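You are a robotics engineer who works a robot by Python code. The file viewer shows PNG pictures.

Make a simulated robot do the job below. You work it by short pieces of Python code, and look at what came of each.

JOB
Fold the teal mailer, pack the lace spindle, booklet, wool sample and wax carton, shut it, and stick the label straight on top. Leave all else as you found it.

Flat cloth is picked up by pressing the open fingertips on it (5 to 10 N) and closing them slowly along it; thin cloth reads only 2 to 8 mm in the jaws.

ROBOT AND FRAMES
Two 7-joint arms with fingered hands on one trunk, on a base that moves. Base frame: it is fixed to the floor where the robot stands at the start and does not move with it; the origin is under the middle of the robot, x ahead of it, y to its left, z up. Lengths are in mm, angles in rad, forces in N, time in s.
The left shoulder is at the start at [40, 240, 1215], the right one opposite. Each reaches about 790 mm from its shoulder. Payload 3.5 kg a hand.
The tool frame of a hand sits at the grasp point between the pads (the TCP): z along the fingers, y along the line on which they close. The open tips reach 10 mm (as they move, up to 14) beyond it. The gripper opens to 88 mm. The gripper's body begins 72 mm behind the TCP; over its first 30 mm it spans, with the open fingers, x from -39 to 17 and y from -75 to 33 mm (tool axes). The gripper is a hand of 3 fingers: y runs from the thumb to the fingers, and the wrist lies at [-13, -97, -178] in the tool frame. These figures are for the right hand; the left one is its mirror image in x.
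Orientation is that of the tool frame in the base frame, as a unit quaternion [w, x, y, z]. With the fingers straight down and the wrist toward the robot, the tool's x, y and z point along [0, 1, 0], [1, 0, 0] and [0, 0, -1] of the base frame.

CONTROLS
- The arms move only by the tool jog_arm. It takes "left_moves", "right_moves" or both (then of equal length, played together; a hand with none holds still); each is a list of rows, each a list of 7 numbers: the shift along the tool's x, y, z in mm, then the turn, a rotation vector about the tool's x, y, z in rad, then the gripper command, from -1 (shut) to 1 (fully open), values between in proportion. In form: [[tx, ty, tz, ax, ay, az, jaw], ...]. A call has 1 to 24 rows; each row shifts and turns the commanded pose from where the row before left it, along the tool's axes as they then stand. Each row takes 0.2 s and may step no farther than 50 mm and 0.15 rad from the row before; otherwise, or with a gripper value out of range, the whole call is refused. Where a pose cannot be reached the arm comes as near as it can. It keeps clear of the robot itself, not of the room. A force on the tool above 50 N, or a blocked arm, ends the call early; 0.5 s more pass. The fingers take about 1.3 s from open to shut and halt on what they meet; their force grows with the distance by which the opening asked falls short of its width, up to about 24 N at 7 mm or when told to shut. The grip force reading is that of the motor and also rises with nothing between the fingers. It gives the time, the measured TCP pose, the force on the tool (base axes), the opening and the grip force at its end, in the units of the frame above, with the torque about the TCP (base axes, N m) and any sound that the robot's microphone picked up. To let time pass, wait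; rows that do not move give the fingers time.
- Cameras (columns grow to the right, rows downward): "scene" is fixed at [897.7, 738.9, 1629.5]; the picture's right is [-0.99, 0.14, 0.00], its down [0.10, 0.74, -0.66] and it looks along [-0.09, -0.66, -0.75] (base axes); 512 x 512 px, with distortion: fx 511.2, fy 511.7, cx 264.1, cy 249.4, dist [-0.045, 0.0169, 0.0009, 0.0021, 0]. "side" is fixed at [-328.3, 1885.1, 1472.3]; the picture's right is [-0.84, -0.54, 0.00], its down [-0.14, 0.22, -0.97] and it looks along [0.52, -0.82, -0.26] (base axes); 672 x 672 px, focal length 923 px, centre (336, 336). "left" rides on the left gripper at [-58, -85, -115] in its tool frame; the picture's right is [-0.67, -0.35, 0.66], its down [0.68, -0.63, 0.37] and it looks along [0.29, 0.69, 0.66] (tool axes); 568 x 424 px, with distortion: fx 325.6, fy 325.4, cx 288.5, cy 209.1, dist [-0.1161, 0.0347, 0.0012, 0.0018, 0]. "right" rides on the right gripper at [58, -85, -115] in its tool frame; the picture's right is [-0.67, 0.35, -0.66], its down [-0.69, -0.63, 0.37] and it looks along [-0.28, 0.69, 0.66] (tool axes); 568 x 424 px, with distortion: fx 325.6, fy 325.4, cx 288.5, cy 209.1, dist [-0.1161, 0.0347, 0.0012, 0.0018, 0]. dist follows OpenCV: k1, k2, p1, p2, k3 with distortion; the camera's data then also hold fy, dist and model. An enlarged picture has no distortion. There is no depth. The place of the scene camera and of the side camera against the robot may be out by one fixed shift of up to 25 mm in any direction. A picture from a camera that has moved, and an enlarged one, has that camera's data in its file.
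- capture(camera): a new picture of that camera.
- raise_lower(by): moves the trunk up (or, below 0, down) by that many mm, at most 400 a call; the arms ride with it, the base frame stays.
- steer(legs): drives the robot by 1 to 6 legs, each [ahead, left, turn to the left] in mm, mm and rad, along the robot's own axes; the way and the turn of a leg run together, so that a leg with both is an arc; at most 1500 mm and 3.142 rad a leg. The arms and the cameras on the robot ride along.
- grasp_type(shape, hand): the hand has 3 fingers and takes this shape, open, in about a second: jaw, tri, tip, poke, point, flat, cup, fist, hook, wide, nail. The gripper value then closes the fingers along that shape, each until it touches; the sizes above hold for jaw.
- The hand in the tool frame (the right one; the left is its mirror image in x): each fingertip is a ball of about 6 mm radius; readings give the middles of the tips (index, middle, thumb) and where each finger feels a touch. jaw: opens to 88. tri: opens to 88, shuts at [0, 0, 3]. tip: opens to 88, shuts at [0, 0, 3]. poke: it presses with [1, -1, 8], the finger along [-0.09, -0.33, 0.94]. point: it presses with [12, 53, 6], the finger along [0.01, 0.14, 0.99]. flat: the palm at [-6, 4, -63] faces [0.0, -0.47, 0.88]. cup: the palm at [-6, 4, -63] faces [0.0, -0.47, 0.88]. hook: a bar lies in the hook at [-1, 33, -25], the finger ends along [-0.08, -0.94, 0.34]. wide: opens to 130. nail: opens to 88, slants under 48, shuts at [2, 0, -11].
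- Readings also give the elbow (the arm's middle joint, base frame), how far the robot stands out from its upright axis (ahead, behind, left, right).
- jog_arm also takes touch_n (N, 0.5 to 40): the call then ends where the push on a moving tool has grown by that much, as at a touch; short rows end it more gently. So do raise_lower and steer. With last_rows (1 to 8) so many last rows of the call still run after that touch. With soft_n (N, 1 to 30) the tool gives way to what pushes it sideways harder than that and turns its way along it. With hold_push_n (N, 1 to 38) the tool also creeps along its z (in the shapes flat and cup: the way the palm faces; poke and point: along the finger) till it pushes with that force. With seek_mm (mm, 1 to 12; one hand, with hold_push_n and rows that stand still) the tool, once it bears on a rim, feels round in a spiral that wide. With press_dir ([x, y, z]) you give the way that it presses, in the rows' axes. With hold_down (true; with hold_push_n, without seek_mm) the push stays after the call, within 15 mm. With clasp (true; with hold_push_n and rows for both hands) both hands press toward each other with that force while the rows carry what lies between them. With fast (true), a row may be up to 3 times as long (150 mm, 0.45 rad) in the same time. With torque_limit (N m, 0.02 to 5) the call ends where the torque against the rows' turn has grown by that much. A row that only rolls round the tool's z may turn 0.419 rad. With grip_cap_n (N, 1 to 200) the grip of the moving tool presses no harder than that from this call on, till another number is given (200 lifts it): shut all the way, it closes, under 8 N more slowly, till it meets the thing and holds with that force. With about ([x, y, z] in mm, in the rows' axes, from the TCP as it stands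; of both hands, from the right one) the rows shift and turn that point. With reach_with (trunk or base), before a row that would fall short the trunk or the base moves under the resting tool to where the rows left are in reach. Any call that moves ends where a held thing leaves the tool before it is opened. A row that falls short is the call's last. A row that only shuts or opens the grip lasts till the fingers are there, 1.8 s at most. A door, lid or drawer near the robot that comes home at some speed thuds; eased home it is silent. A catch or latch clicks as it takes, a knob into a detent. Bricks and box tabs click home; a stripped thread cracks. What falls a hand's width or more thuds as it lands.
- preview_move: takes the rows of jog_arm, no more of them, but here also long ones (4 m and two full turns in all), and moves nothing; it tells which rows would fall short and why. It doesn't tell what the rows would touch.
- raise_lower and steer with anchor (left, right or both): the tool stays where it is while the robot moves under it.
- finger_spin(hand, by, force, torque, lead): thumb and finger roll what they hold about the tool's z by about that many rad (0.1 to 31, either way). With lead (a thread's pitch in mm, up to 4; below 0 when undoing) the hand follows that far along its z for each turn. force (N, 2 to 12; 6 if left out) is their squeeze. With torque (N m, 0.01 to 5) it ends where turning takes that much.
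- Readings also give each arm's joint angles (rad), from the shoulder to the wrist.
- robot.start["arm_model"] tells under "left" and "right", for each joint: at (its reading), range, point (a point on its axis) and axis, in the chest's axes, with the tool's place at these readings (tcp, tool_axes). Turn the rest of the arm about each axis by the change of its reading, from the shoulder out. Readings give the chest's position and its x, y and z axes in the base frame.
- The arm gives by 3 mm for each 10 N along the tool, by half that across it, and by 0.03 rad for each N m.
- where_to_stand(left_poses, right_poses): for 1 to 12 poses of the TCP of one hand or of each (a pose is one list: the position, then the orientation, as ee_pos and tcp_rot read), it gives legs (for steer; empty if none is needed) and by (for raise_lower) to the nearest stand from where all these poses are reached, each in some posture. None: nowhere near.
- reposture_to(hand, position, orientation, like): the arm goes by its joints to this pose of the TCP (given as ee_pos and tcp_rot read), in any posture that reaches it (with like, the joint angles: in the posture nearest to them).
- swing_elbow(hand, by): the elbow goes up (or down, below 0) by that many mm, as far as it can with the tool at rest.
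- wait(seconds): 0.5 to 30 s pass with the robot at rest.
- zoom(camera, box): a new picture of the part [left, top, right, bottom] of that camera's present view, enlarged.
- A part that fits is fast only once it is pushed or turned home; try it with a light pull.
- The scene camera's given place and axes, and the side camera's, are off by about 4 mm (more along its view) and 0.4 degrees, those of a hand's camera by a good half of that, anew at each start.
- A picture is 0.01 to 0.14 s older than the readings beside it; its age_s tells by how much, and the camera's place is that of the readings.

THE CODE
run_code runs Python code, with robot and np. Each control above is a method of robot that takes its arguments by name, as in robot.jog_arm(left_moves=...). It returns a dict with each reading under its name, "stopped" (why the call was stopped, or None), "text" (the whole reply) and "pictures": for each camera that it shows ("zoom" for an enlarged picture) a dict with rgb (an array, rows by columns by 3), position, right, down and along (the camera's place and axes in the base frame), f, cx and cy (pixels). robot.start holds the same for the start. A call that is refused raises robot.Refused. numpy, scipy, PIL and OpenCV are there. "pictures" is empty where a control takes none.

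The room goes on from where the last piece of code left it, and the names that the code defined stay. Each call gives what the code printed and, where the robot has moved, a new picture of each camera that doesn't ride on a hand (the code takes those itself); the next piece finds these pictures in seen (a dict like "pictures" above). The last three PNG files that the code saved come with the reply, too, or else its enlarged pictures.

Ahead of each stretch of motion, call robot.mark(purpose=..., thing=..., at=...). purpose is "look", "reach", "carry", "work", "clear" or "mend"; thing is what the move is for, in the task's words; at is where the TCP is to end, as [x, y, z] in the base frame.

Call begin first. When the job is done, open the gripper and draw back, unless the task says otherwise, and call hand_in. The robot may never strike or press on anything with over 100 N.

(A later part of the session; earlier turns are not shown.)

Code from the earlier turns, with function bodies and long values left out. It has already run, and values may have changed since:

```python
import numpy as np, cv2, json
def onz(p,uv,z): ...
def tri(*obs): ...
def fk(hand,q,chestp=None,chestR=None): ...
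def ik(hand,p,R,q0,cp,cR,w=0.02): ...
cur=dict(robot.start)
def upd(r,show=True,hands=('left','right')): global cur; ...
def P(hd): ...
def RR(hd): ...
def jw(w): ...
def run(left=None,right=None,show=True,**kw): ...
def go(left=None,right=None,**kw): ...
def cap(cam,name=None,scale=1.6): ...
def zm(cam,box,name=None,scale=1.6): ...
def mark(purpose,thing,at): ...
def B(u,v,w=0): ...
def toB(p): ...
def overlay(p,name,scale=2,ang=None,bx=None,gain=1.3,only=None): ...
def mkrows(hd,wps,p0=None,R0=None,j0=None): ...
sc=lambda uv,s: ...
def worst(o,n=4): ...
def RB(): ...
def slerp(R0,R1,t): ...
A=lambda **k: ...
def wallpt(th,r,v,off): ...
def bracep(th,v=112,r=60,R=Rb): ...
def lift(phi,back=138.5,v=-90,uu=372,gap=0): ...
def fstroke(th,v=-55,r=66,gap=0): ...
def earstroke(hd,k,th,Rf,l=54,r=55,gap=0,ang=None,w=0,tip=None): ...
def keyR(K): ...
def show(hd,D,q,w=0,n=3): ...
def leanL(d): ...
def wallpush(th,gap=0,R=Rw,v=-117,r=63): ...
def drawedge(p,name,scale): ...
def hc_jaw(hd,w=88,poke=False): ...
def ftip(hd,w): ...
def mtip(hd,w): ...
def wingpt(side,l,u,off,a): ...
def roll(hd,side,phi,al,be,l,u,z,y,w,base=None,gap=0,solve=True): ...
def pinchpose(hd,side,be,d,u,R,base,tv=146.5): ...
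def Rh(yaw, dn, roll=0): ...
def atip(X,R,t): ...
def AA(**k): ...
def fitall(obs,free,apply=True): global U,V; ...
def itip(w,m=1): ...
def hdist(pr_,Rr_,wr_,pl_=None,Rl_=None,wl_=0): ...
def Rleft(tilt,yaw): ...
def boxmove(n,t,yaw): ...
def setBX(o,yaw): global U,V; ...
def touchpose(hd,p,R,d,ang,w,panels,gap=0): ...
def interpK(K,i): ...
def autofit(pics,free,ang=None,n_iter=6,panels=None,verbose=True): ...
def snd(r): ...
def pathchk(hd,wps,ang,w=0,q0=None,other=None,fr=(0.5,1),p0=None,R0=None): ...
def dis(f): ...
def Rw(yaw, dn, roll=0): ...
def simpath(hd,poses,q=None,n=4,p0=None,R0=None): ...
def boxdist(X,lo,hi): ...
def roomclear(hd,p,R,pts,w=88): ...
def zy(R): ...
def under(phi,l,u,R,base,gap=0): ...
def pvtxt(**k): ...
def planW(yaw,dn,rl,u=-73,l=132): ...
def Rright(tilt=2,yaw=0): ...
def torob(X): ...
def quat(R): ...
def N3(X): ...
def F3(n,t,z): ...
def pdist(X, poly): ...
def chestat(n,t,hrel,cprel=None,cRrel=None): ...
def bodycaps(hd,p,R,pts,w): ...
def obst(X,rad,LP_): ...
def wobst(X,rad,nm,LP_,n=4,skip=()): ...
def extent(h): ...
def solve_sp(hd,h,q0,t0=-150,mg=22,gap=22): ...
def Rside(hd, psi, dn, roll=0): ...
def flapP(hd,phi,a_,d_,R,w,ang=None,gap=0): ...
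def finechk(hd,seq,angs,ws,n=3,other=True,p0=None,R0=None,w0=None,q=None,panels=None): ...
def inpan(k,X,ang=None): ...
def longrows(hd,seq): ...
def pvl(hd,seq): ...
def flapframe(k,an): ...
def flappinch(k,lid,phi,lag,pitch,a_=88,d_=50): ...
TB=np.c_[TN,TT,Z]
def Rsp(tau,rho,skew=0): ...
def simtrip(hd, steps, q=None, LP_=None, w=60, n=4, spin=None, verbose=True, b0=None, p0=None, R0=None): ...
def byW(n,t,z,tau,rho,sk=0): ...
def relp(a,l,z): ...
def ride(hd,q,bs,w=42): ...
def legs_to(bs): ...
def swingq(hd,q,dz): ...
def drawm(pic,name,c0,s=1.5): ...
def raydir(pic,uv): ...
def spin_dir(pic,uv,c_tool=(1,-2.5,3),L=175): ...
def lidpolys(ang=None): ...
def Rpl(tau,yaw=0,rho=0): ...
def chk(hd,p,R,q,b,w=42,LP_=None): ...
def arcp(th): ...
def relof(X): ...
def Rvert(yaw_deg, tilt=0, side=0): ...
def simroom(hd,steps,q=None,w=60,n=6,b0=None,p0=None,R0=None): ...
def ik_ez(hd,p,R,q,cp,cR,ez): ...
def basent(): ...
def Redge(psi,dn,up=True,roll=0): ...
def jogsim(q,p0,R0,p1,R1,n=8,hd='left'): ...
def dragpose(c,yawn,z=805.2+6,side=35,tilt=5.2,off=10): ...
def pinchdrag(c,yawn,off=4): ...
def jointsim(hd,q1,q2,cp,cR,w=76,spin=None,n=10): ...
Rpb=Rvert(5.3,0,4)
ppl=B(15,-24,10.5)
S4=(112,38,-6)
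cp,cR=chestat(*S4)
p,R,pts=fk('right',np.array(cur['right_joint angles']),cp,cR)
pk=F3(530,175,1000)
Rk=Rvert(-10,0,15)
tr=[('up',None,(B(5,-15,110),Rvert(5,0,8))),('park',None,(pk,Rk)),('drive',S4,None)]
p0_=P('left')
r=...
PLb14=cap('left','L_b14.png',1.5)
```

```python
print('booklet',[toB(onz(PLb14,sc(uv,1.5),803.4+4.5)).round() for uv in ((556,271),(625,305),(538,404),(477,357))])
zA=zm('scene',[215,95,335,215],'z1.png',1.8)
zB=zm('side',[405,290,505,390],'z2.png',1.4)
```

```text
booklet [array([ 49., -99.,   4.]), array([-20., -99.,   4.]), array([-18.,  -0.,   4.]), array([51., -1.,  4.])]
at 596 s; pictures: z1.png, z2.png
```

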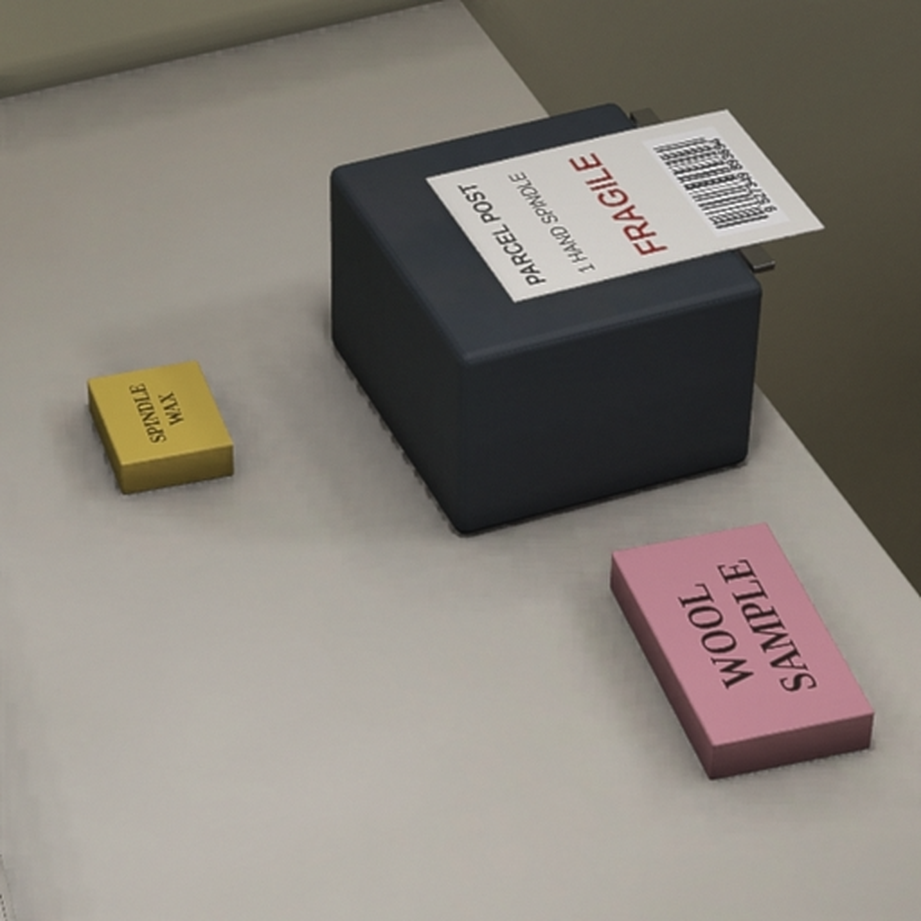

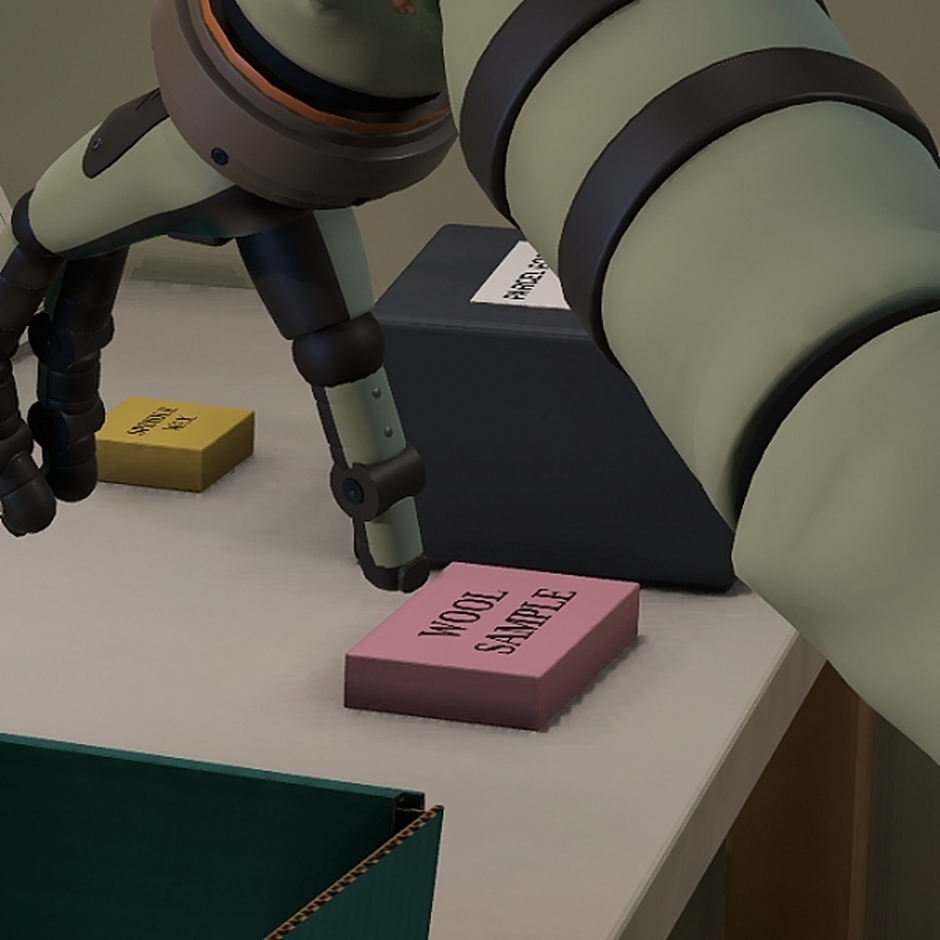

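```python
def T2(a,b): return tri((zA,sc(a,1.8)),(zB,sc(b,1.4)))
W4=[T2(a,b) for a,b in (((612,551),(453,562)),((767,522),(639,583)),((874,712),(540,677)),((714,745),(345,655)))]
for X,e in W4: print('wool',X.round(1),N3(X).round(1),e)
X3=[T2(a,b) for a,b in (((87,378),(131,396)),((197,362),(254,411)),((234,444),(202,450)))]
for X,e in X3: print('wax',X.round(1),N3(X).round(1),e)
print('label corner',T2((514,301),(471,301)))
W4=np.array([w[0] for w in W4]); X3=np.array([x[0] for x in X3])
wc=W4.mean(0); ang=lambda v:np.degrees(np.arctan2(v[1],v[0]))
print(wc,np.linalg.norm(W4[0]-W4[1]),np.linalg.norm(W4[2]-W4[1]),ang(W4[0]-W4[1]),ang(W4[3]-W4[2]),ang(W4[2]-W4[1])-90,ang(W4[3]-W4[0])-90)
xc=(X3[0]+X3[2])/2; print(xc,np.linalg.norm(X3[0]-X3[1]),np.linalg.norm(X3[2]-X3[1]),ang(X3[0]-X3[1]),ang(X3[2]-X3[1])-90)
```

```text
wool [ 687.9 -276.8  815.8] [ 595.2 -442.3  815.8] [0.1, 0.1]
wool [ 634.1 -284.2  816.4] [ 541.2 -435.8  816.4] [0.2, 0.2]
wool [ 618.6 -186.8  815.9] [ 551.  -337.7  815.9] [0.0, 0.0]
wool [ 672.3 -177.8  815.8] [ 605.2 -342.5  815.8] [0.3, 0.3]
wax [ 853.2 -396.2  813.7] [ 724.8 -599.8  813.7] [0.0, 0.0]
wax [ 814.1 -401.   813.5] [ 685.7 -594.4  813.5] [0.2, 0.2]
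wax [ 806.3 -352.4  813.8] [ 690.5 -545.5  813.8] [0.1, 0.1]
label corner (array([ 713.29, -336.36,  875.58]), [0.0, 0.0])
[ 653.24 -231.38  815.97] 54.320935476766984 98.63378171717484 7.8647501667128 9.558978678303772 9.015883338672452 8.95218821156918
[ 829.77 -374.33  813.75] 39.426853720804914 49.15129001651158 6.866753678970455 9.105661579397307
at 596 s; pictures: none, as the robot has not moved
```

```python
Rwo=Rvert(8.9,0); pwo=np.array([653.2,-231.4,810.6])+Rwo@np.array([-16,0,0.])
Rwp=Rvert(6.3,0); pwp=B(21,42,10.3)
Rwx=Rvert(8.3,0); pwx=np.array([829.8,-374.3,810.0])+Rwx@np.array([2,0,0.]); pxp=B(15,-48,14.2)
up=lambda p,h:p+np.array([0,0,h])
def dispclear(hd,steps,q,b0,p0,R0,w=60,n=8):
    cp,cR=chestat(*b0); best={}
    for name,_,pr_ in steps:
        for s in np.linspace(0,1,n+1)[1:]:
            p=p0+(pr_[0]-p0)*s; R=slerp(R0,pr_[1],s); q,e1,e2,pts=ik(hd,p,R,q,cp,cR); X,rad,nm=bodycaps(hd,p,R,pts,w)
            for x_,r_,m_ in zip(X,rad,nm):
                d=min(boxdist(x_,(520,-606,800),(632,-484,876)),boxdist(x_,(488,-590,872),(606,-500,877)))-r_
                best[(m_,name)]=min(best.get((m_,name),1e9),d)
        p0,R0=p,R
    print('dispenser',worst(best,3))
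qR=np.array(cur['right_joint angles']); cp,cR=chestat(*S4); pR0,RR0,_=fk('right',qR,cp,cR)
trW=[('aW',None,(up(pwo,45),Rwo)),('W',None,(pwo,Rwo)),('uW',None,(F3(565,-330,915),Rwo)),('m',None,(B(-20,-120,135),Rvert(12,0))),('aB',None,(B(5,30,110),Rwp)),('B',None,(pwp,Rwp)),('uB',None,(B(0,25,115),Rwp)),
     ('m2',None,(F3(590,-120,940),Rvert(5,0))),('m3',None,(F3(690,-480,925),Rwx)),('aX',None,(up(pwx,50),Rwx)),('X',None,(pwx,Rwx)),('uX',None,(up(pwx,70),Rwx)),('m4',None,(F3(660,-420,935),Rwx)),('m5',None,(B(-25,-130,135),Rwp)),('aB2',None,(B(8,-52,100),Rwp)),('B2',None,(pxp,Rwp))]
simtrip('right',trW,q=qR,b0=S4,p0=pR0,R0=RR0,w=64,n=6); dispclear('right',trW,qR,S4,pR0,RR0)
```

```text
aW e 0 [ 0.48  0.75  0.37  2.05  1.48 -2.14  0.92] tcp [ 572. -406.  856.] elb [ 258. -419.  844.] wr [ 474. -408. 1034.] | ('m2/card', 207.5) ('m1/wall', 530.0) ('m3/table', 46.1) ('cam/sR', 307.6)
W e 0 [ 0.41  0.65  0.36  2.03  1.32 -2.01  0.77] tcp [ 572. -406.  811.] elb [ 243. -396.  818.] wr [ 474. -408.  988.] | ('m2/card', 198.2) ('m1/wall', 530.0) ('m3/table', 1.1) ('cam/sR', 309.9)
uW e 0 [ 0.63  0.97  0.15  2.23  1.74 -2.29  1.42] tcp [ 565. -330.  915.] elb [ 289. -453.  902.] wr [ 467. -333. 1093.] | ('m2/card', 203.8) ('m1/wall', 531.1) ('m3/table', 18.5) ('cam/flR', 275.4)
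m e 0 [ 1.58  0.52 -0.91  2.02  1.86 -2.55  2.48] tcp [587.   7. 938.] elb [ 489. -270. 1015.] wr [ 490.   -1. 1116.] | ('m3/card', 254.2) ('m1/wall', 513.6) ('m3/table', 109.4) ('m1/flR', -5.7)
aB e 0 [ 1.71  0.03 -0.96  1.36  1.48 -2.35  2.31] tcp [631. 152. 913.] elb [ 483. -118. 1013.] wr [ 534.  154. 1091.] | ('elbow/card', 355.1) ('i1/wall', 470.7) ('m3/table', 103.9) ('m1/flR', 11.2)
B e 0 [ 1.58 -0.03 -1.11  1.21  1.18 -2.    2.13] tcp [649. 162. 814.] elb [ 470. -111.  971.] wr [551. 164. 992.] | ('elbow/card', 393.3) ('i1/wall', 453.2) ('m3/table', 4.2) ('m1/back', 9.3)
uB e 0 [ 1.72  0.05 -0.97  1.41  1.54 -2.37  2.35] tcp [626. 148. 918.] elb [ 486. -124. 1019.] wr [ 528.  150. 1096.] | ('elbow/card', 392.1) ('i1/wall', 457.1) ('m3/table', 21.7) ('m1/back', 14.0)
m2 e 0 [ 1.42  0.88 -0.77  2.21  1.88 -2.45  2.36] tcp [ 590. -120.  940.] elb [ 440. -380. 1016.] wr [ 492. -116. 1118.] | ('m3/card', 296.7) ('i1/wall', 482.3) ('m3/table', 112.5) ('m1/flR', -9.3)
m3 e 0 [ 0.94  1.02  0.07  1.38  1.47 -1.85  0.64] tcp [ 690. -480.  925.] elb [ 348. -448.  956.] wr [ 592. -482. 1103.] | ('m3/card', 123.1) ('m1/wall', 411.6) ('m3/table', 115.5) ('cam/flR', 130.2)
aX e 0 [ 1.03  0.98  0.1   0.88  1.33 -1.54  0.13] tcp [ 708. -571.  860.] elb [ 366. -439.  965.] wr [ 610. -572. 1038.] | ('m3/card', 62.6) ('m1/wall', 393.8) ('m3/table', 50.5) ('sh/front', 345.7)
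X e 0 [ 0.97  0.94  0.1   0.84  1.29 -1.41  0.05] tcp [ 708. -571.  810.] elb [ 363. -433.  945.] wr [ 610. -572.  988.] | ('m2/card', 39.9) ('m1/wall', 393.8) ('m3/table', 0.5) ('sh/front', 345.8)
uX e 0 [ 1.06  1.    0.1   0.89  1.35 -1.58  0.16] tcp [ 708. -571.  880.] elb [ 369. -440.  974.] wr [ 610. -572. 1058.] | ('m3/card', 44.8) ('m1/wall', 393.8) ('m3/table', 12.2) ('sh/front', 345.5)
m4 e 0 [ 0.85  1.07  0.03  1.68  1.58 -1.93  0.94] tcp [ 660. -420.  935.] elb [ 326. -461.  955.] wr [ 562. -422. 1113.] | ('m3/card', 87.4) ('m1/wall', 401.7) ('m3/table', 79.7) ('cam/flR', 323.3)
m5 e 0 [ 1.7   0.6  -1.04  2.05  1.91 -2.44  2.6 ] tcp [581.  -2. 938.] elb [ 490. -282. 1056.] wr [ 483.   -1. 1116.] | ('m3/card', 184.0) ('m1/wall', 455.0) ('m3/table', 126.1) ('i1/flR', 1.1)
aB2 e 0 [ 1.65  0.32 -1.04  1.7   1.63 -2.36  2.41] tcp [624.  70. 903.] elb [ 496. -206. 1014.] wr [ 526.   72. 1081.] | ('elbow/card', 360.2) ('i1/wall', 478.4) ('m3/table', 93.9) ('m1/flR', -4.3)
B2 e 0 [ 1.49  0.27 -1.13  1.64  1.32 -2.15  2.27] tcp [631.  74. 818.] elb [ 482. -205.  960.] wr [533.  75. 996.] | ('elbow/card', 348.3) ('i1/wall', 471.0) ('m3/table', 8.1) ('m1/back', 15.6)
dispenser [('wrist/X', 20.8), ('t3/m4', 25.7), ('cam/X', 27.0)]
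at 596 s; pictures: none, as the robot has not moved
```

```python
mark('reach','wool sample',pwo)
simroom('left',[('drive',S4,None)],w=76,n=10)
r=robot.steer(legs=legs_to([S4])); upd(r,False); print(r['stopped'],basent())
if not r['stopped']:
    r=go(right=[(up(pwo,32),Rwo,jw(68),28)])
    print(P('right')-pwo,cur['right_fingertips'],cur['right_joint angles'],N3(np.array(cur['left_elbow'])))
    PRw=cap('right','R_w1.png',1.5)
```

```text
room [('upper/chair', 52.4), ('elbow/chair', 94.9), ('fore/chair', 104.9)]
None [109.34  39.65  -5.93]
t 600.0 stopped: None
 left pos [447.2, 556.2, 998.4] F [-0.2, -0.4, 1.1] T [-0.01, -0.01, -0.01] w 75.2 g 0.0
 right pos [656.8, -248.9, 841.3] F [0.2, -0.4, 0.6] T [0.02, 0.0, 0.05] w 67.6 g 0.1
  right joints allow a turn about the tool's z of: [0.873, -1.92]
  stops so far: 1, the hardest at 52 N
[ 1.12 -1.69 30.7 ] [[5.3, 39.7, 2.4], [-8.4, 40.1, 2.8], [0.5, -41.0, 2.1]] [0.482, 0.672, 0.396, 2.039, 1.433, -2.154, 0.85] [ 236.   573.5 1048.6]
at 600 s; pictures: scene, side, R_w1.png
```

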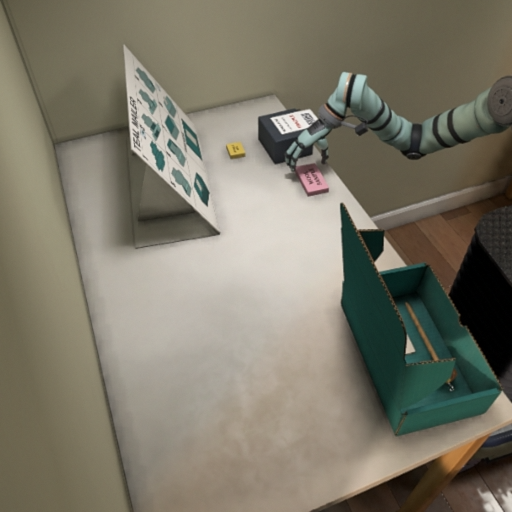

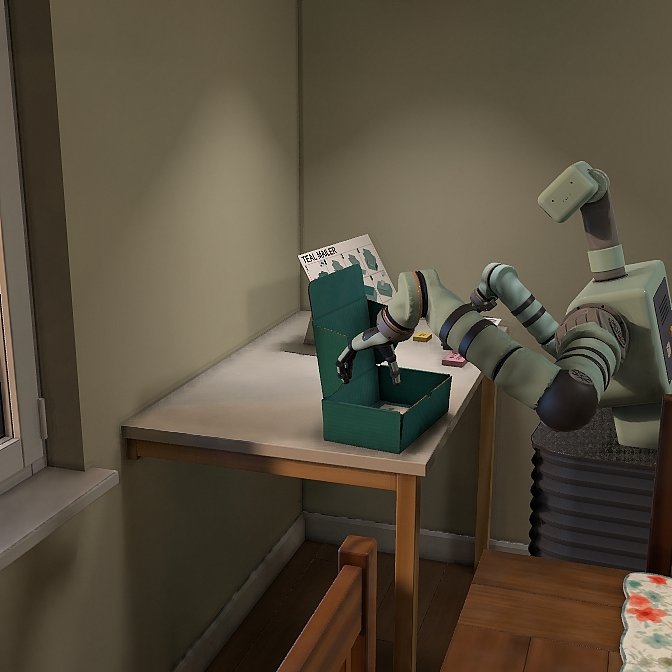

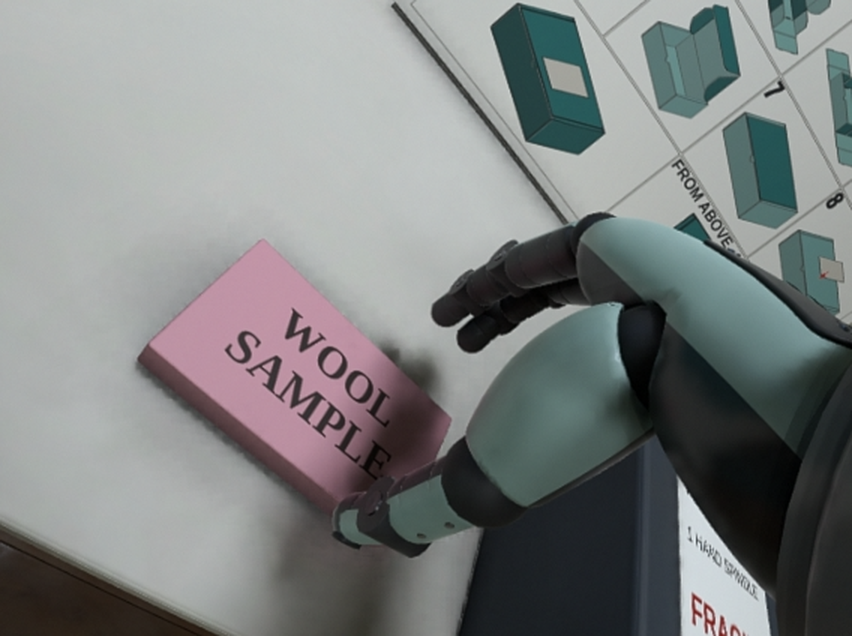

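```python
c3=[onz(PRw,sc(uv,1.5),816) for uv in ((263,239),(149,342),(451,419))]
print(np.round(c3,1),(c3[1]+c3[2])/2)
wc2=((c3[1]+c3[2])/2+wc)/2
pwo=np.array([wc2[0],wc2[1],811.5])+Rwo@np.array([-15,0.5,0.]); print(pwo)
mark('reach','wool sample',pwo)
r=go(right=[(pwo,Rwo,jw(68),10)],show=False); print(P('right')-pwo,r['right_contact_force'])
r=run(right=[[0,0,0,0,0,0,-1.0]]*2,grip_cap_n=9)
print(cur['right_fingertips'])
PRw2=cap('right','R_w2.png',1.5)
```

```text
[[ 675.6 -175.9  816. ]
 [ 621.3 -184.1  816. ]
 [ 690.9 -275.5  816. ]] [ 656.11 -229.8   816.  ]
[ 657.49 -245.33  811.5 ]
[-0.39  2.33  0.3 ] [0.6, -0.4, 0.5]
t 602.7 stopped: None
 left pos [447.4, 556.2, 998.3] F [0.8, -0.7, -0.4] T [-0.01, -0.03, 0.01] w 75.2 g 0.2
 right pos [657.1, -243.0, 811.8] F [-0.7, -0.6, 0.2] T [0.0, 0.0, 0.0] w 49.4 g 9.5
  left_mean force: [0.13, -0.06, -0.03]
  right_mean force: [-0.07, 0.1, -0.22]
  right_touch: [[4.7, 26.7, 3.3], [-9.2, 27.1, 3.5], [0.5, -27.8, 2.6]]
  right joints allow a turn about the tool's z of: [2.967, -2.094]
  stops so far: 1, the hardest at 52 N
[[4.7, 30.8, 3.8], [-9.1, 30.7, 3.0], [0.5, -32.7, 3.3]]
at 603 s; pictures: scene, side, R_w2.png
```

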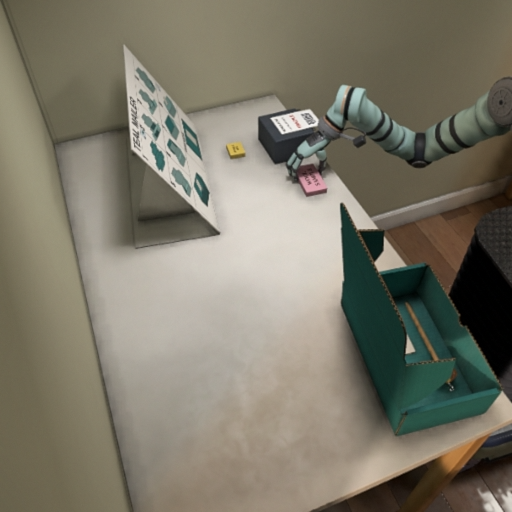

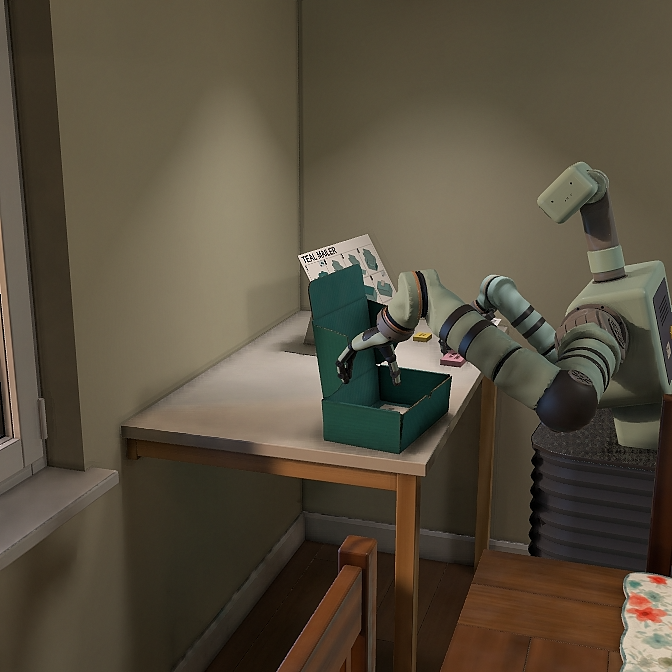

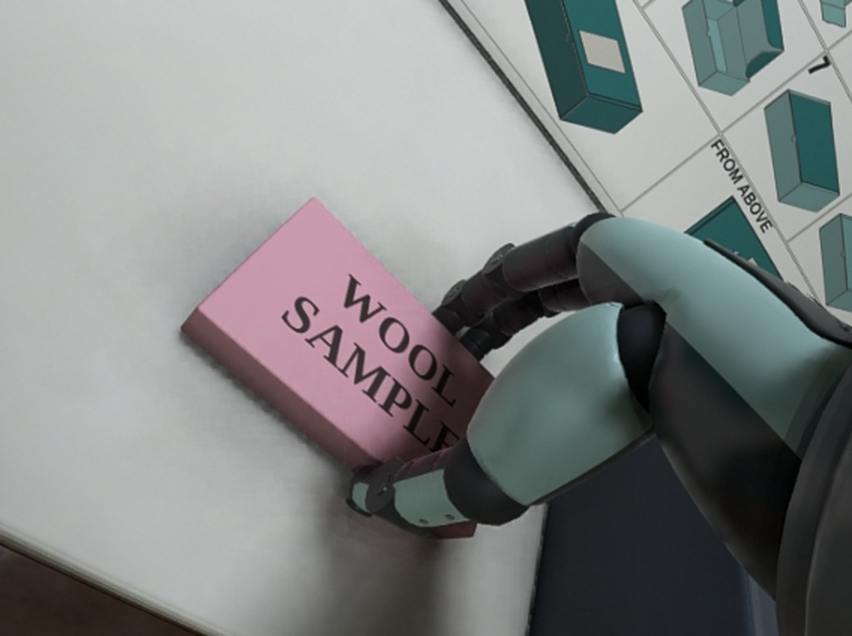

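```python
pwp=B(22.5,42,11.5); SW=np.array([0.37,0,0.03])
p0_=P('right')
wps=[(p0_+np.array([0,0,25.]),Rwo),(F3(560,-300,905),Rwo),(B(-52,-200,122),Rvert(9,0)),(B(-46,-80,122),Rwp),(B(-2,15,108),Rwp),(B(19,40,60),Rwp),(up(pwp,10),Rwp)]
simtrip('right',[(str(i),None,w_) for i,w_ in enumerate(wps)]+[('B',None,(pwp,Rwp))],w=58,n=6,spin=SW)
pvl('right',wps+[(pwp,Rwp)])
```

```text
0 e 0 [ 0.49  0.65  0.39  2.04  1.4  -2.15  0.85] tcp [ 574. -402.  837.] elb [ 261. -394.  824.] wr [ 476. -405. 1015.] | ('m2/card', 199.2) ('m1/wall', 528.7) ('whorl/table', -6.5) ('cam/sR', 306.0)
1 e 0 [ 0.66  0.9   0.09  2.28  1.72 -2.38  1.54] tcp [ 560. -300.  905.] elb [ 298. -437.  889.] wr [ 462. -303. 1083.] | ('m2/card', 210.5) ('m1/wall', 531.1) ('whorl/table', 25.7) ('shaft/sR', 222.9)
2 e 0 [ 1.48  0.77 -0.88  2.31  1.97 -2.57  2.61] tcp [545. -68. 925.] elb [ 458. -345. 1016.] wr [ 447.  -71. 1103.] | ('m2/card', 264.1) ('m1/wall', 545.2) ('whorl/table', 85.9) ('shaft/sR', 30.5)
3 e 0 [ 1.69  0.41 -1.05  1.96  1.94 -2.58  2.75] tcp [566.  50. 925.] elb [ 496. -227. 1037.] wr [ 469.   51. 1103.] | ('m2/card', 364.7) ('i1/wall', 536.8) ('whorl/table', 102.9) ('whorl/sR', 16.5)
4 e 0 [ 1.67  0.08 -0.96  1.46  1.53 -2.41  2.37] tcp [622. 138. 911.] elb [ 484. -132. 1007.] wr [ 525.  140. 1089.] | ('elbow/card', 367.2) ('i1/wall', 480.7) ('whorl/table', 88.9) ('t3/front', 32.5)
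5 e 0 [ 1.64 -0.01 -1.02  1.26  1.29 -2.14  2.16] tcp [647. 160. 863.] elb [ 474. -111.  992.] wr [ 549.  162. 1041.] | ('elbow/card', 390.5) ('i1/wall', 456.6) ('whorl/table', 40.9) ('m1/lid', 17.0)
6 e 0 [ 1.6  -0.02 -1.08  1.21  1.2  -2.02  2.12] tcp [650. 162. 825.] elb [ 469. -110.  975.] wr [ 553.  163. 1003.] | ('elbow/card', 397.1) ('i1/wall', 452.9) ('whorl/table', 2.4) ('m1/back', 9.8)
B e 0 [ 1.58 -0.03 -1.1   1.2   1.18 -1.99  2.11] tcp [650. 162. 815.] elb [ 468. -110.  971.] wr [553. 163. 993.] | ('elbow/card', 396.6) ('i1/wall', 452.9) ('whorl/table', -7.6) ('m1/back', 9.1)
every row is in reach
at 603 s; pictures: scene, side
```

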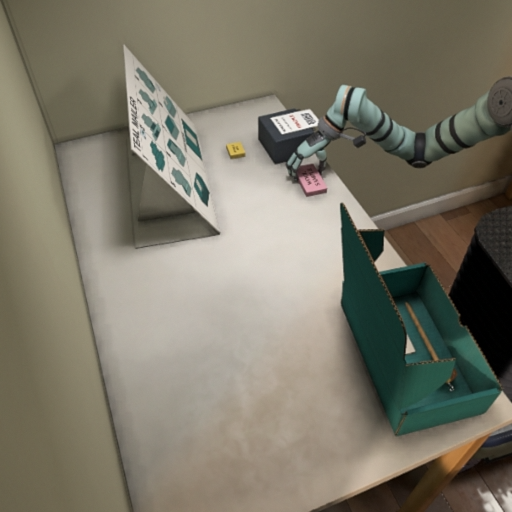

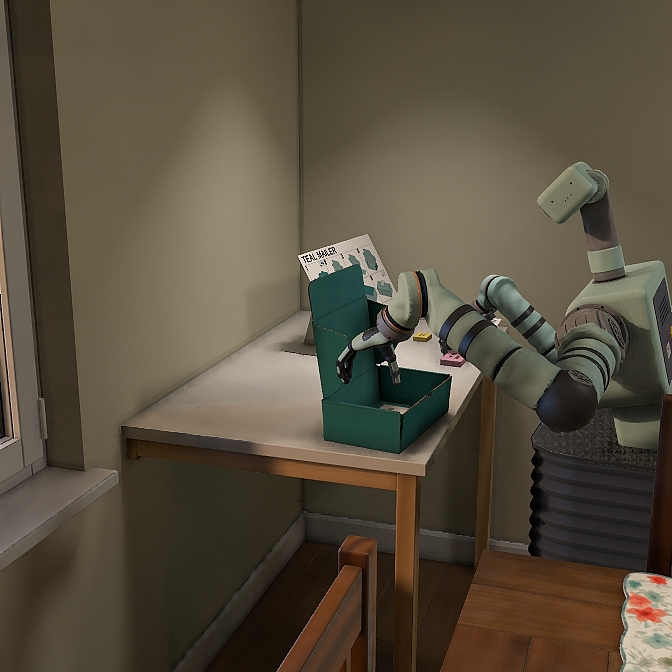

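```python
wps=[(p0_+np.array([0,0,25.]),Rwo,-1,12),(F3(562,-300,905),Rvert(16,0),-1,32),(B(-46,-200,124),Rvert(24,0),-1,32),(B(-42,-80,124),Rvert(22,0),-1,32),(B(-2,15,110),Rvert(10,0),-1,30),(B(19,40,60),Rwp,-1,22),(up(pwp,22),Rwp,-1,14)]
simtrip('right',[(str(i),None,w_[:2]) for i,w_ in enumerate(wps)][1:5],w=58,n=6,spin=SW)
mark('carry','wool sample',pwp)
r=go(right=wps)
print(toB(P('right')),cur['right_joint angles'],N3(np.array(cur['right_elbow'])))
PRw3=cap('right','R_w3.png',1.5); overlay(PRw3,'ov1.png',1.5)
```

```text
1 e 0 [ 0.65  0.86  0.14  2.25  1.74 -2.33  1.35] tcp [ 562. -300.  905.] elb [ 297. -431.  881.] wr [ 465. -315. 1083.] | ('m2/card', 205.5) ('m1/wall', 530.4) ('whorl/table', 4.8) ('shaft/sR', 223.4)
2 e 0 [ 1.29  0.71 -0.66  2.31  1.84 -2.49  2.14] tcp [551. -69. 927.] elb [ 443. -346.  962.] wr [ 457.  -97. 1105.] | ('m2/card', 261.2) ('m1/wall', 540.5) ('whorl/table', 86.2) ('shaft/sR', 32.5)
3 e 0 [ 1.51  0.38 -0.87  2.    1.74 -2.52  2.3 ] tcp [570.  49. 927.] elb [ 485. -236.  984.] wr [ 476.   24. 1105.] | ('elbow/card', 348.5) ('m1/wall', 529.4) ('whorl/table', 104.9) ('m1/flR', 16.1)
4 e 0 [ 1.64  0.07 -0.92  1.48  1.48 -2.4   2.27] tcp [622. 138. 913.] elb [ 482. -134.  997.] wr [ 525.  134. 1091.] | ('elbow/card', 351.4) ('m1/wall', 479.9) ('whorl/table', 90.9) ('t3/front', 36.0)
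t 610.1 stopped: None
 left pos [449.0, 556.9, 998.3] F [-0.2, 0.1, -0.5] T [0.03, 0.0, -0.02] w 75.2 g 0.1
 right pos [586.3, 321.6, 840.4] F [-0.1, 0.2, 0.0] T [0.0, -0.01, -0.04] w 49.3 g 9.0
  right_touch: [[4.1, 26.9, 2.7], [-8.4, 26.9, 3.0], [-0.2, -27.2, 3.7]]
  right joints allow a turn about the tool's z of: [0.524, -2.269]
  stops so far: 1, the hardest at 52 N
[20.85 42.33 37.  ] [1.663, 0.024, -1.133, 1.276, 1.304, -2.03, 2.18] [ 481.  -116.3  996.5]
at 610 s; pictures: scene, side, R_w3.png, ov1.png
```

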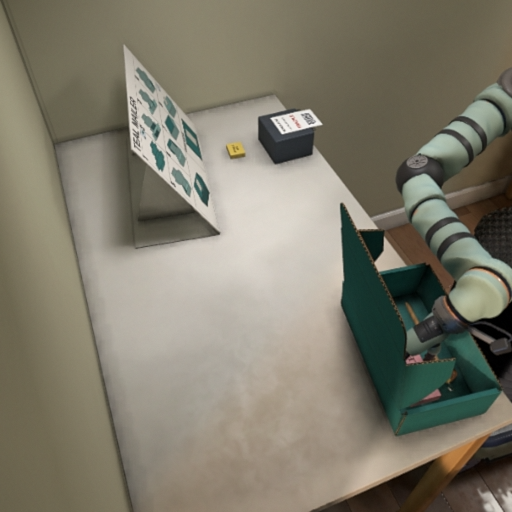

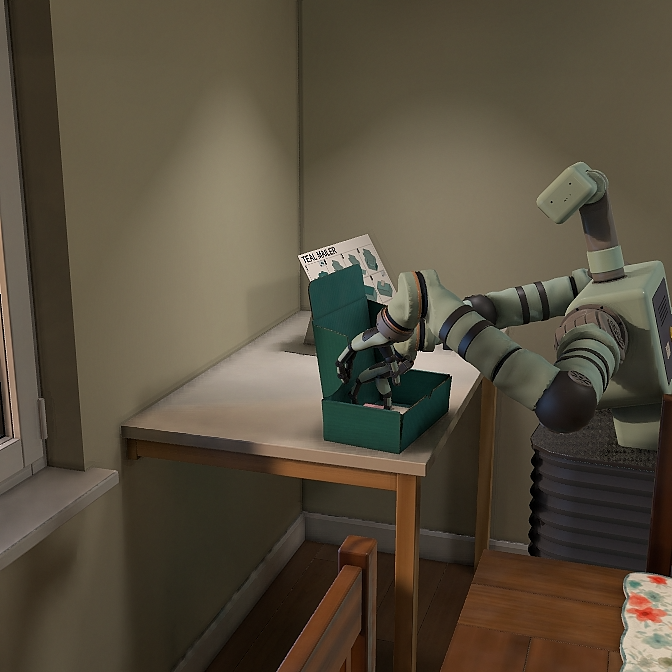

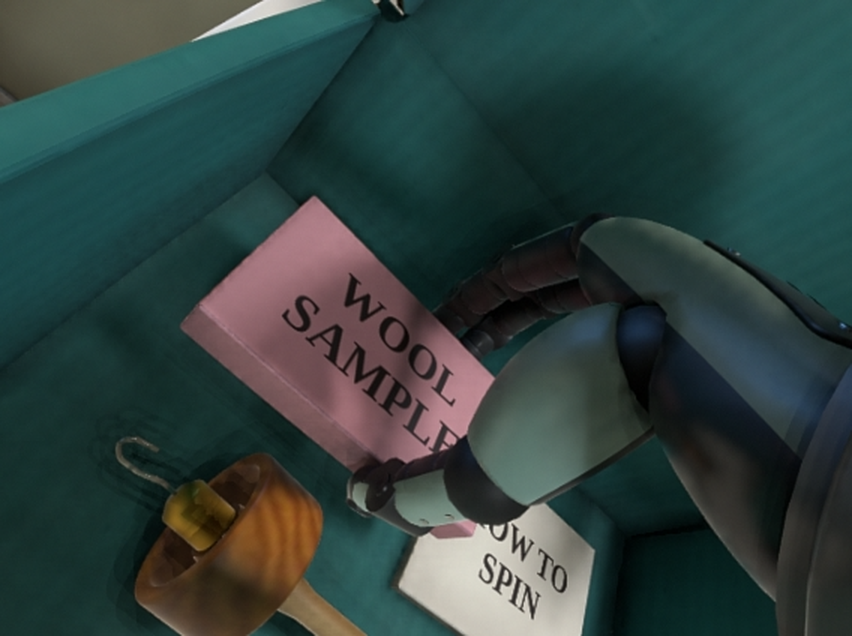

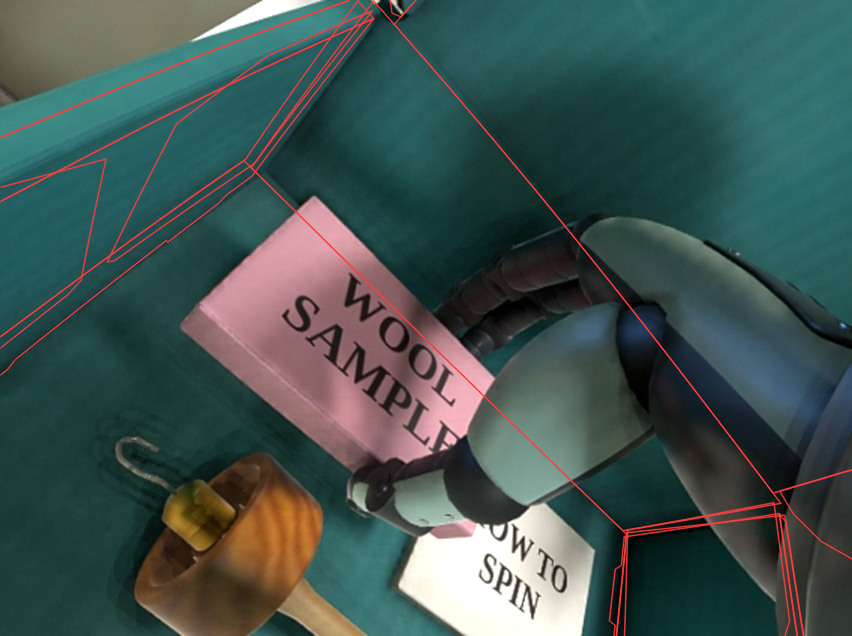

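```python
print('booklet',toB(onz(PRw3,sc((398,588),1.5),807.9)),'whorl',toB(onz(PRw3,sc((236,556),1.5),803.4+21.5)))
pwp=B(23,42,11.5)
r=go(right=[(up(pwp,7),Rwp,-1,10)],show=False); print(toB(P('right')))
r=go(right=[(up(pwp,-4),Rwp,-1,3)],touch_n=2.0)
print(toB(P('right')))
PRw4=cap('right','R_w4.png',1.5)
```

```text
booklet [-16.09  -0.3    4.5 ] whorl [-38.38  59.25  21.5 ]
[22.24 41.34 16.5 ]
t 612.3 stopped: stopped in row 4 (right hand): the force on the tool changed by as much as was asked; the commanded pose now lies on the row's line, as far along as the tool got
 left pos [449.0, 556.9, 998.4] F [-0.3, 0.7, 0.3] T [-0.02, -0.03, 0.02] w 75.2 g 0.1
 right pos [588.1, 321.0, 815.9] F [-0.3, -0.3, 0.0] T [0.02, 0.0, 0.0] w 49.4 g 8.9
  right_touch: [[4.3, 26.6, 2.9], [-9.1, 26.8, 3.8], [0.1, -28.0, 3.8]]
  right joints allow a turn about the tool's z of: [0.524, -2.094]
  stops so far: 1, the hardest at 52 N
  stopped in row 4 (right hand): the force on the tool changed by as much as was asked; the commanded pose now lies on the row's line, as far along as the tool got
[22.56 41.51 12.5 ]
at 612 s; pictures: scene, side, R_w4.png
```

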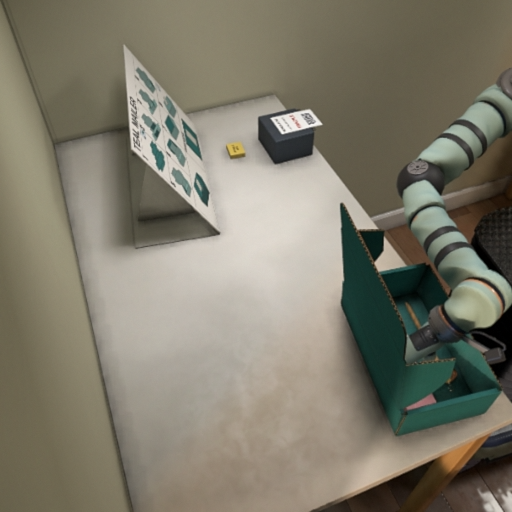

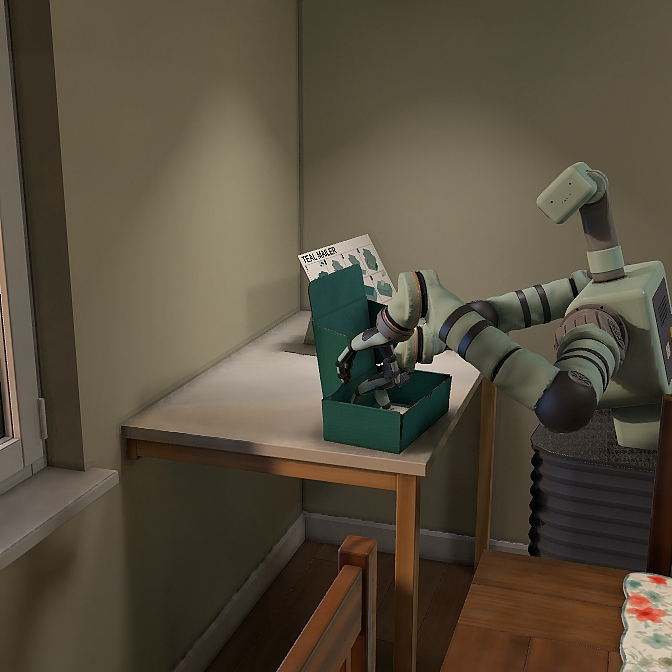

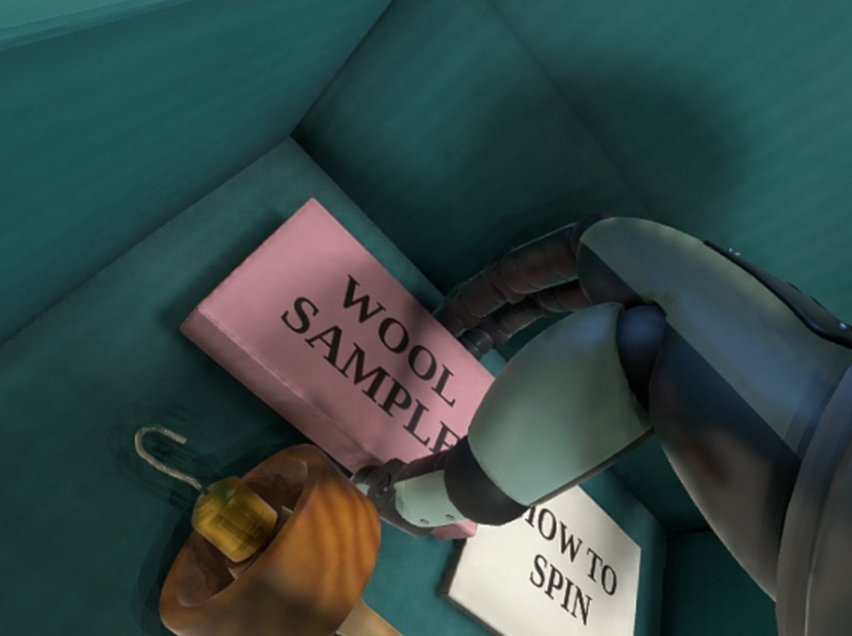

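```python
p0_=P('right')
wps=[(p0_,None,jw(59),-2),(p0_+RB()@np.array([1,-1,25.]),None,jw(59),12),(B(14,35,70),Rwp,jw(59),25),(B(-10,0,115),Rvert(12,0),jw(56),30),(B(-44,-80,122),Rvert(22,0),jw(54),34),(B(-46,-190,122),Rvert(22,0),jw(54),38),(F3(610,-330,925),Rvert(14,0),jw(54),42),(F3(690,-490,915),Rwx,jw(54),36),(up(pwx,34),Rwx,jw(54),24)]
st=[(str(i),None,(w_[0],w_[1] if w_[1] is not None else RR('right'))) for i,w_ in enumerate(wps)][1:]
simtrip('right',st,w=58,n=5); dispclear('right',st,np.array(cur['right_joint angles']),basent(),P('right'),RR('right'),w=54)
pvl('right',[s[2] for s in st]+[(pwx,Rwx)])
```

```text
1 e 0 [ 1.67  0.02 -1.13  1.23  1.29 -2.01  2.15] tcp [651. 160. 841.] elb [ 476. -114.  997.] wr [ 553.  162. 1019.] | ('elbow/card', 396.5) ('i1/wall', 452.1) ('m3/table', 11.4) ('m1/back', 9.3)
2 e 0 [ 1.71  0.05 -1.09  1.31  1.4  -2.13  2.22] tcp [641. 156. 873.] elb [ 481. -120. 1011.] wr [ 543.  158. 1051.] | ('elbow/card', 397.7) ('i1/wall', 454.1) ('m3/table', 37.9) ('m1/back', 12.2)
3 e 0 [ 1.73  0.2  -1.04  1.59  1.59 -2.28  2.3 ] tcp [613. 124. 918.] elb [ 493. -162. 1030.] wr [ 515.  116. 1096.] | ('elbow/card', 382.9) ('m1/wall', 467.8) ('m3/table', 72.9) ('m2/lid', 29.1)
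4 e 0 [ 1.62  0.47 -0.99  2.01  1.71 -2.31  2.27] tcp [568.  50. 925.] elb [ 491. -250. 1022.] wr [ 474.   25. 1103.] | ('elbow/card', 360.6) ('m1/wall', 497.5) ('m3/table', 110.3) ('t3/front', 33.4)
5 e 0 [ 1.44  0.8  -0.84  2.3   1.76 -2.27  2.15] tcp [552. -59. 925.] elb [ 451. -356. 1010.] wr [ 458.  -84. 1103.] | ('m2/card', 360.1) ('m1/wall', 534.7) ('m3/table', 115.9) ('m1/flR', 17.7)
6 e 0 [ 0.77  1.17 -0.08  2.03  1.66 -1.89  1.19] tcp [ 610. -330.  925.] elb [ 299. -474.  965.] wr [ 513. -342. 1103.] | ('m3/card', 215.3) ('m1/wall', 491.3) ('m3/table', 115.5) ('i3/sR', 90.9)
7 e 0 [ 0.93  1.08 -0.01  1.33  1.5  -1.72  0.59] tcp [ 690. -490.  915.] elb [ 336. -456.  967.] wr [ 592. -492. 1093.] | ('m3/card', 119.3) ('m1/wall', 412.9) ('m3/table', 105.5) ('cam/flR', 284.5)
8 e 0 [ 1.02  1.01  0.    0.85  1.38 -1.44  0.1 ] tcp [ 708. -571.  844.] elb [ 361. -440.  967.] wr [ 610. -572. 1022.] | ('m3/card', 57.3) ('m1/wall', 395.0) ('m3/table', 34.5) ('sh/front', 346.8)
dispenser [('t3/8', 27.3), ('t2/8', 28.9), ('t1/8', 30.6)]
every row is in reach
at 612 s; pictures: scene, side
```

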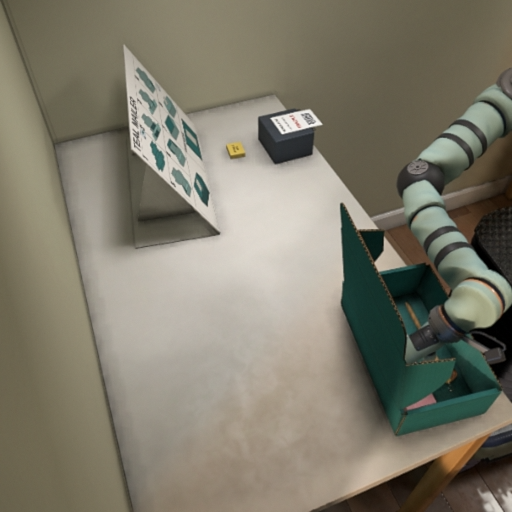

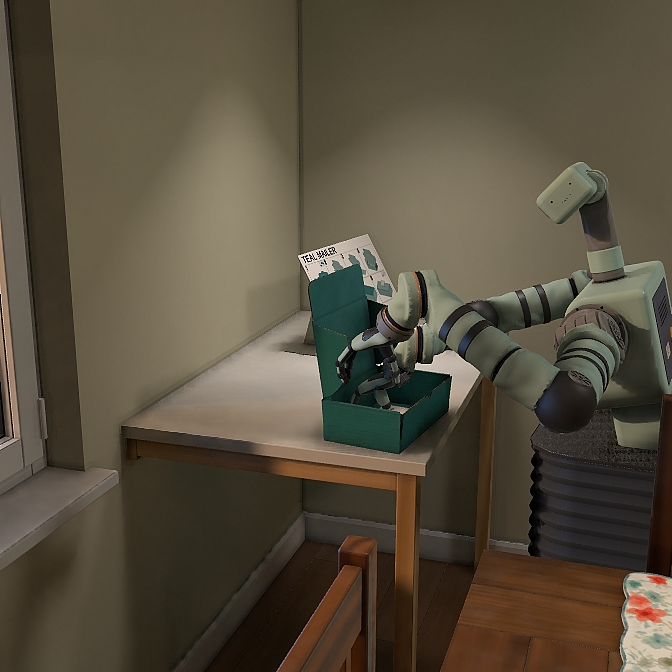

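```python
mark('clear','wool sample',wps[3][0])
rows=mkrows('right',wps); n1=len(mkrows('right',wps[:4])); print(len(rows),n1)
r=run(right=rows[:n1],grip_cap_n=200,show=False)
PRw5=cap('right','R_w5.png',1.5)
mark('reach','wax carton',pwx)
if not r['stopped']: r=run(right=rows[n1:])
print(P('right')-pwx,cur['right_joint angles'])
PRx=cap('right','R_x1.png',1.5)
```

```text
33 10
t 620.8 stopped: None
 left pos [448.6, 556.0, 999.4] F [-0.8, -0.2, 0.2] T [0.0, -0.01, 0.0] w 75.2 g 0.0
 right pos [829.2, -373.0, 848.1] F [-0.3, 0.2, 1.1] T [0.02, -0.01, -0.04] w 54.4 g 0.0
  right joints allow a turn about the tool's z of: [1.571, -0.349]
  stops so far: 1, the hardest at 52 N
[-0.31 -0.68 38.1 ] [1.004, 1.038, -0.035, 0.89, 1.421, -1.44, 0.131]
at 621 s; pictures: scene, side, R_w5.png, R_x1.png
```

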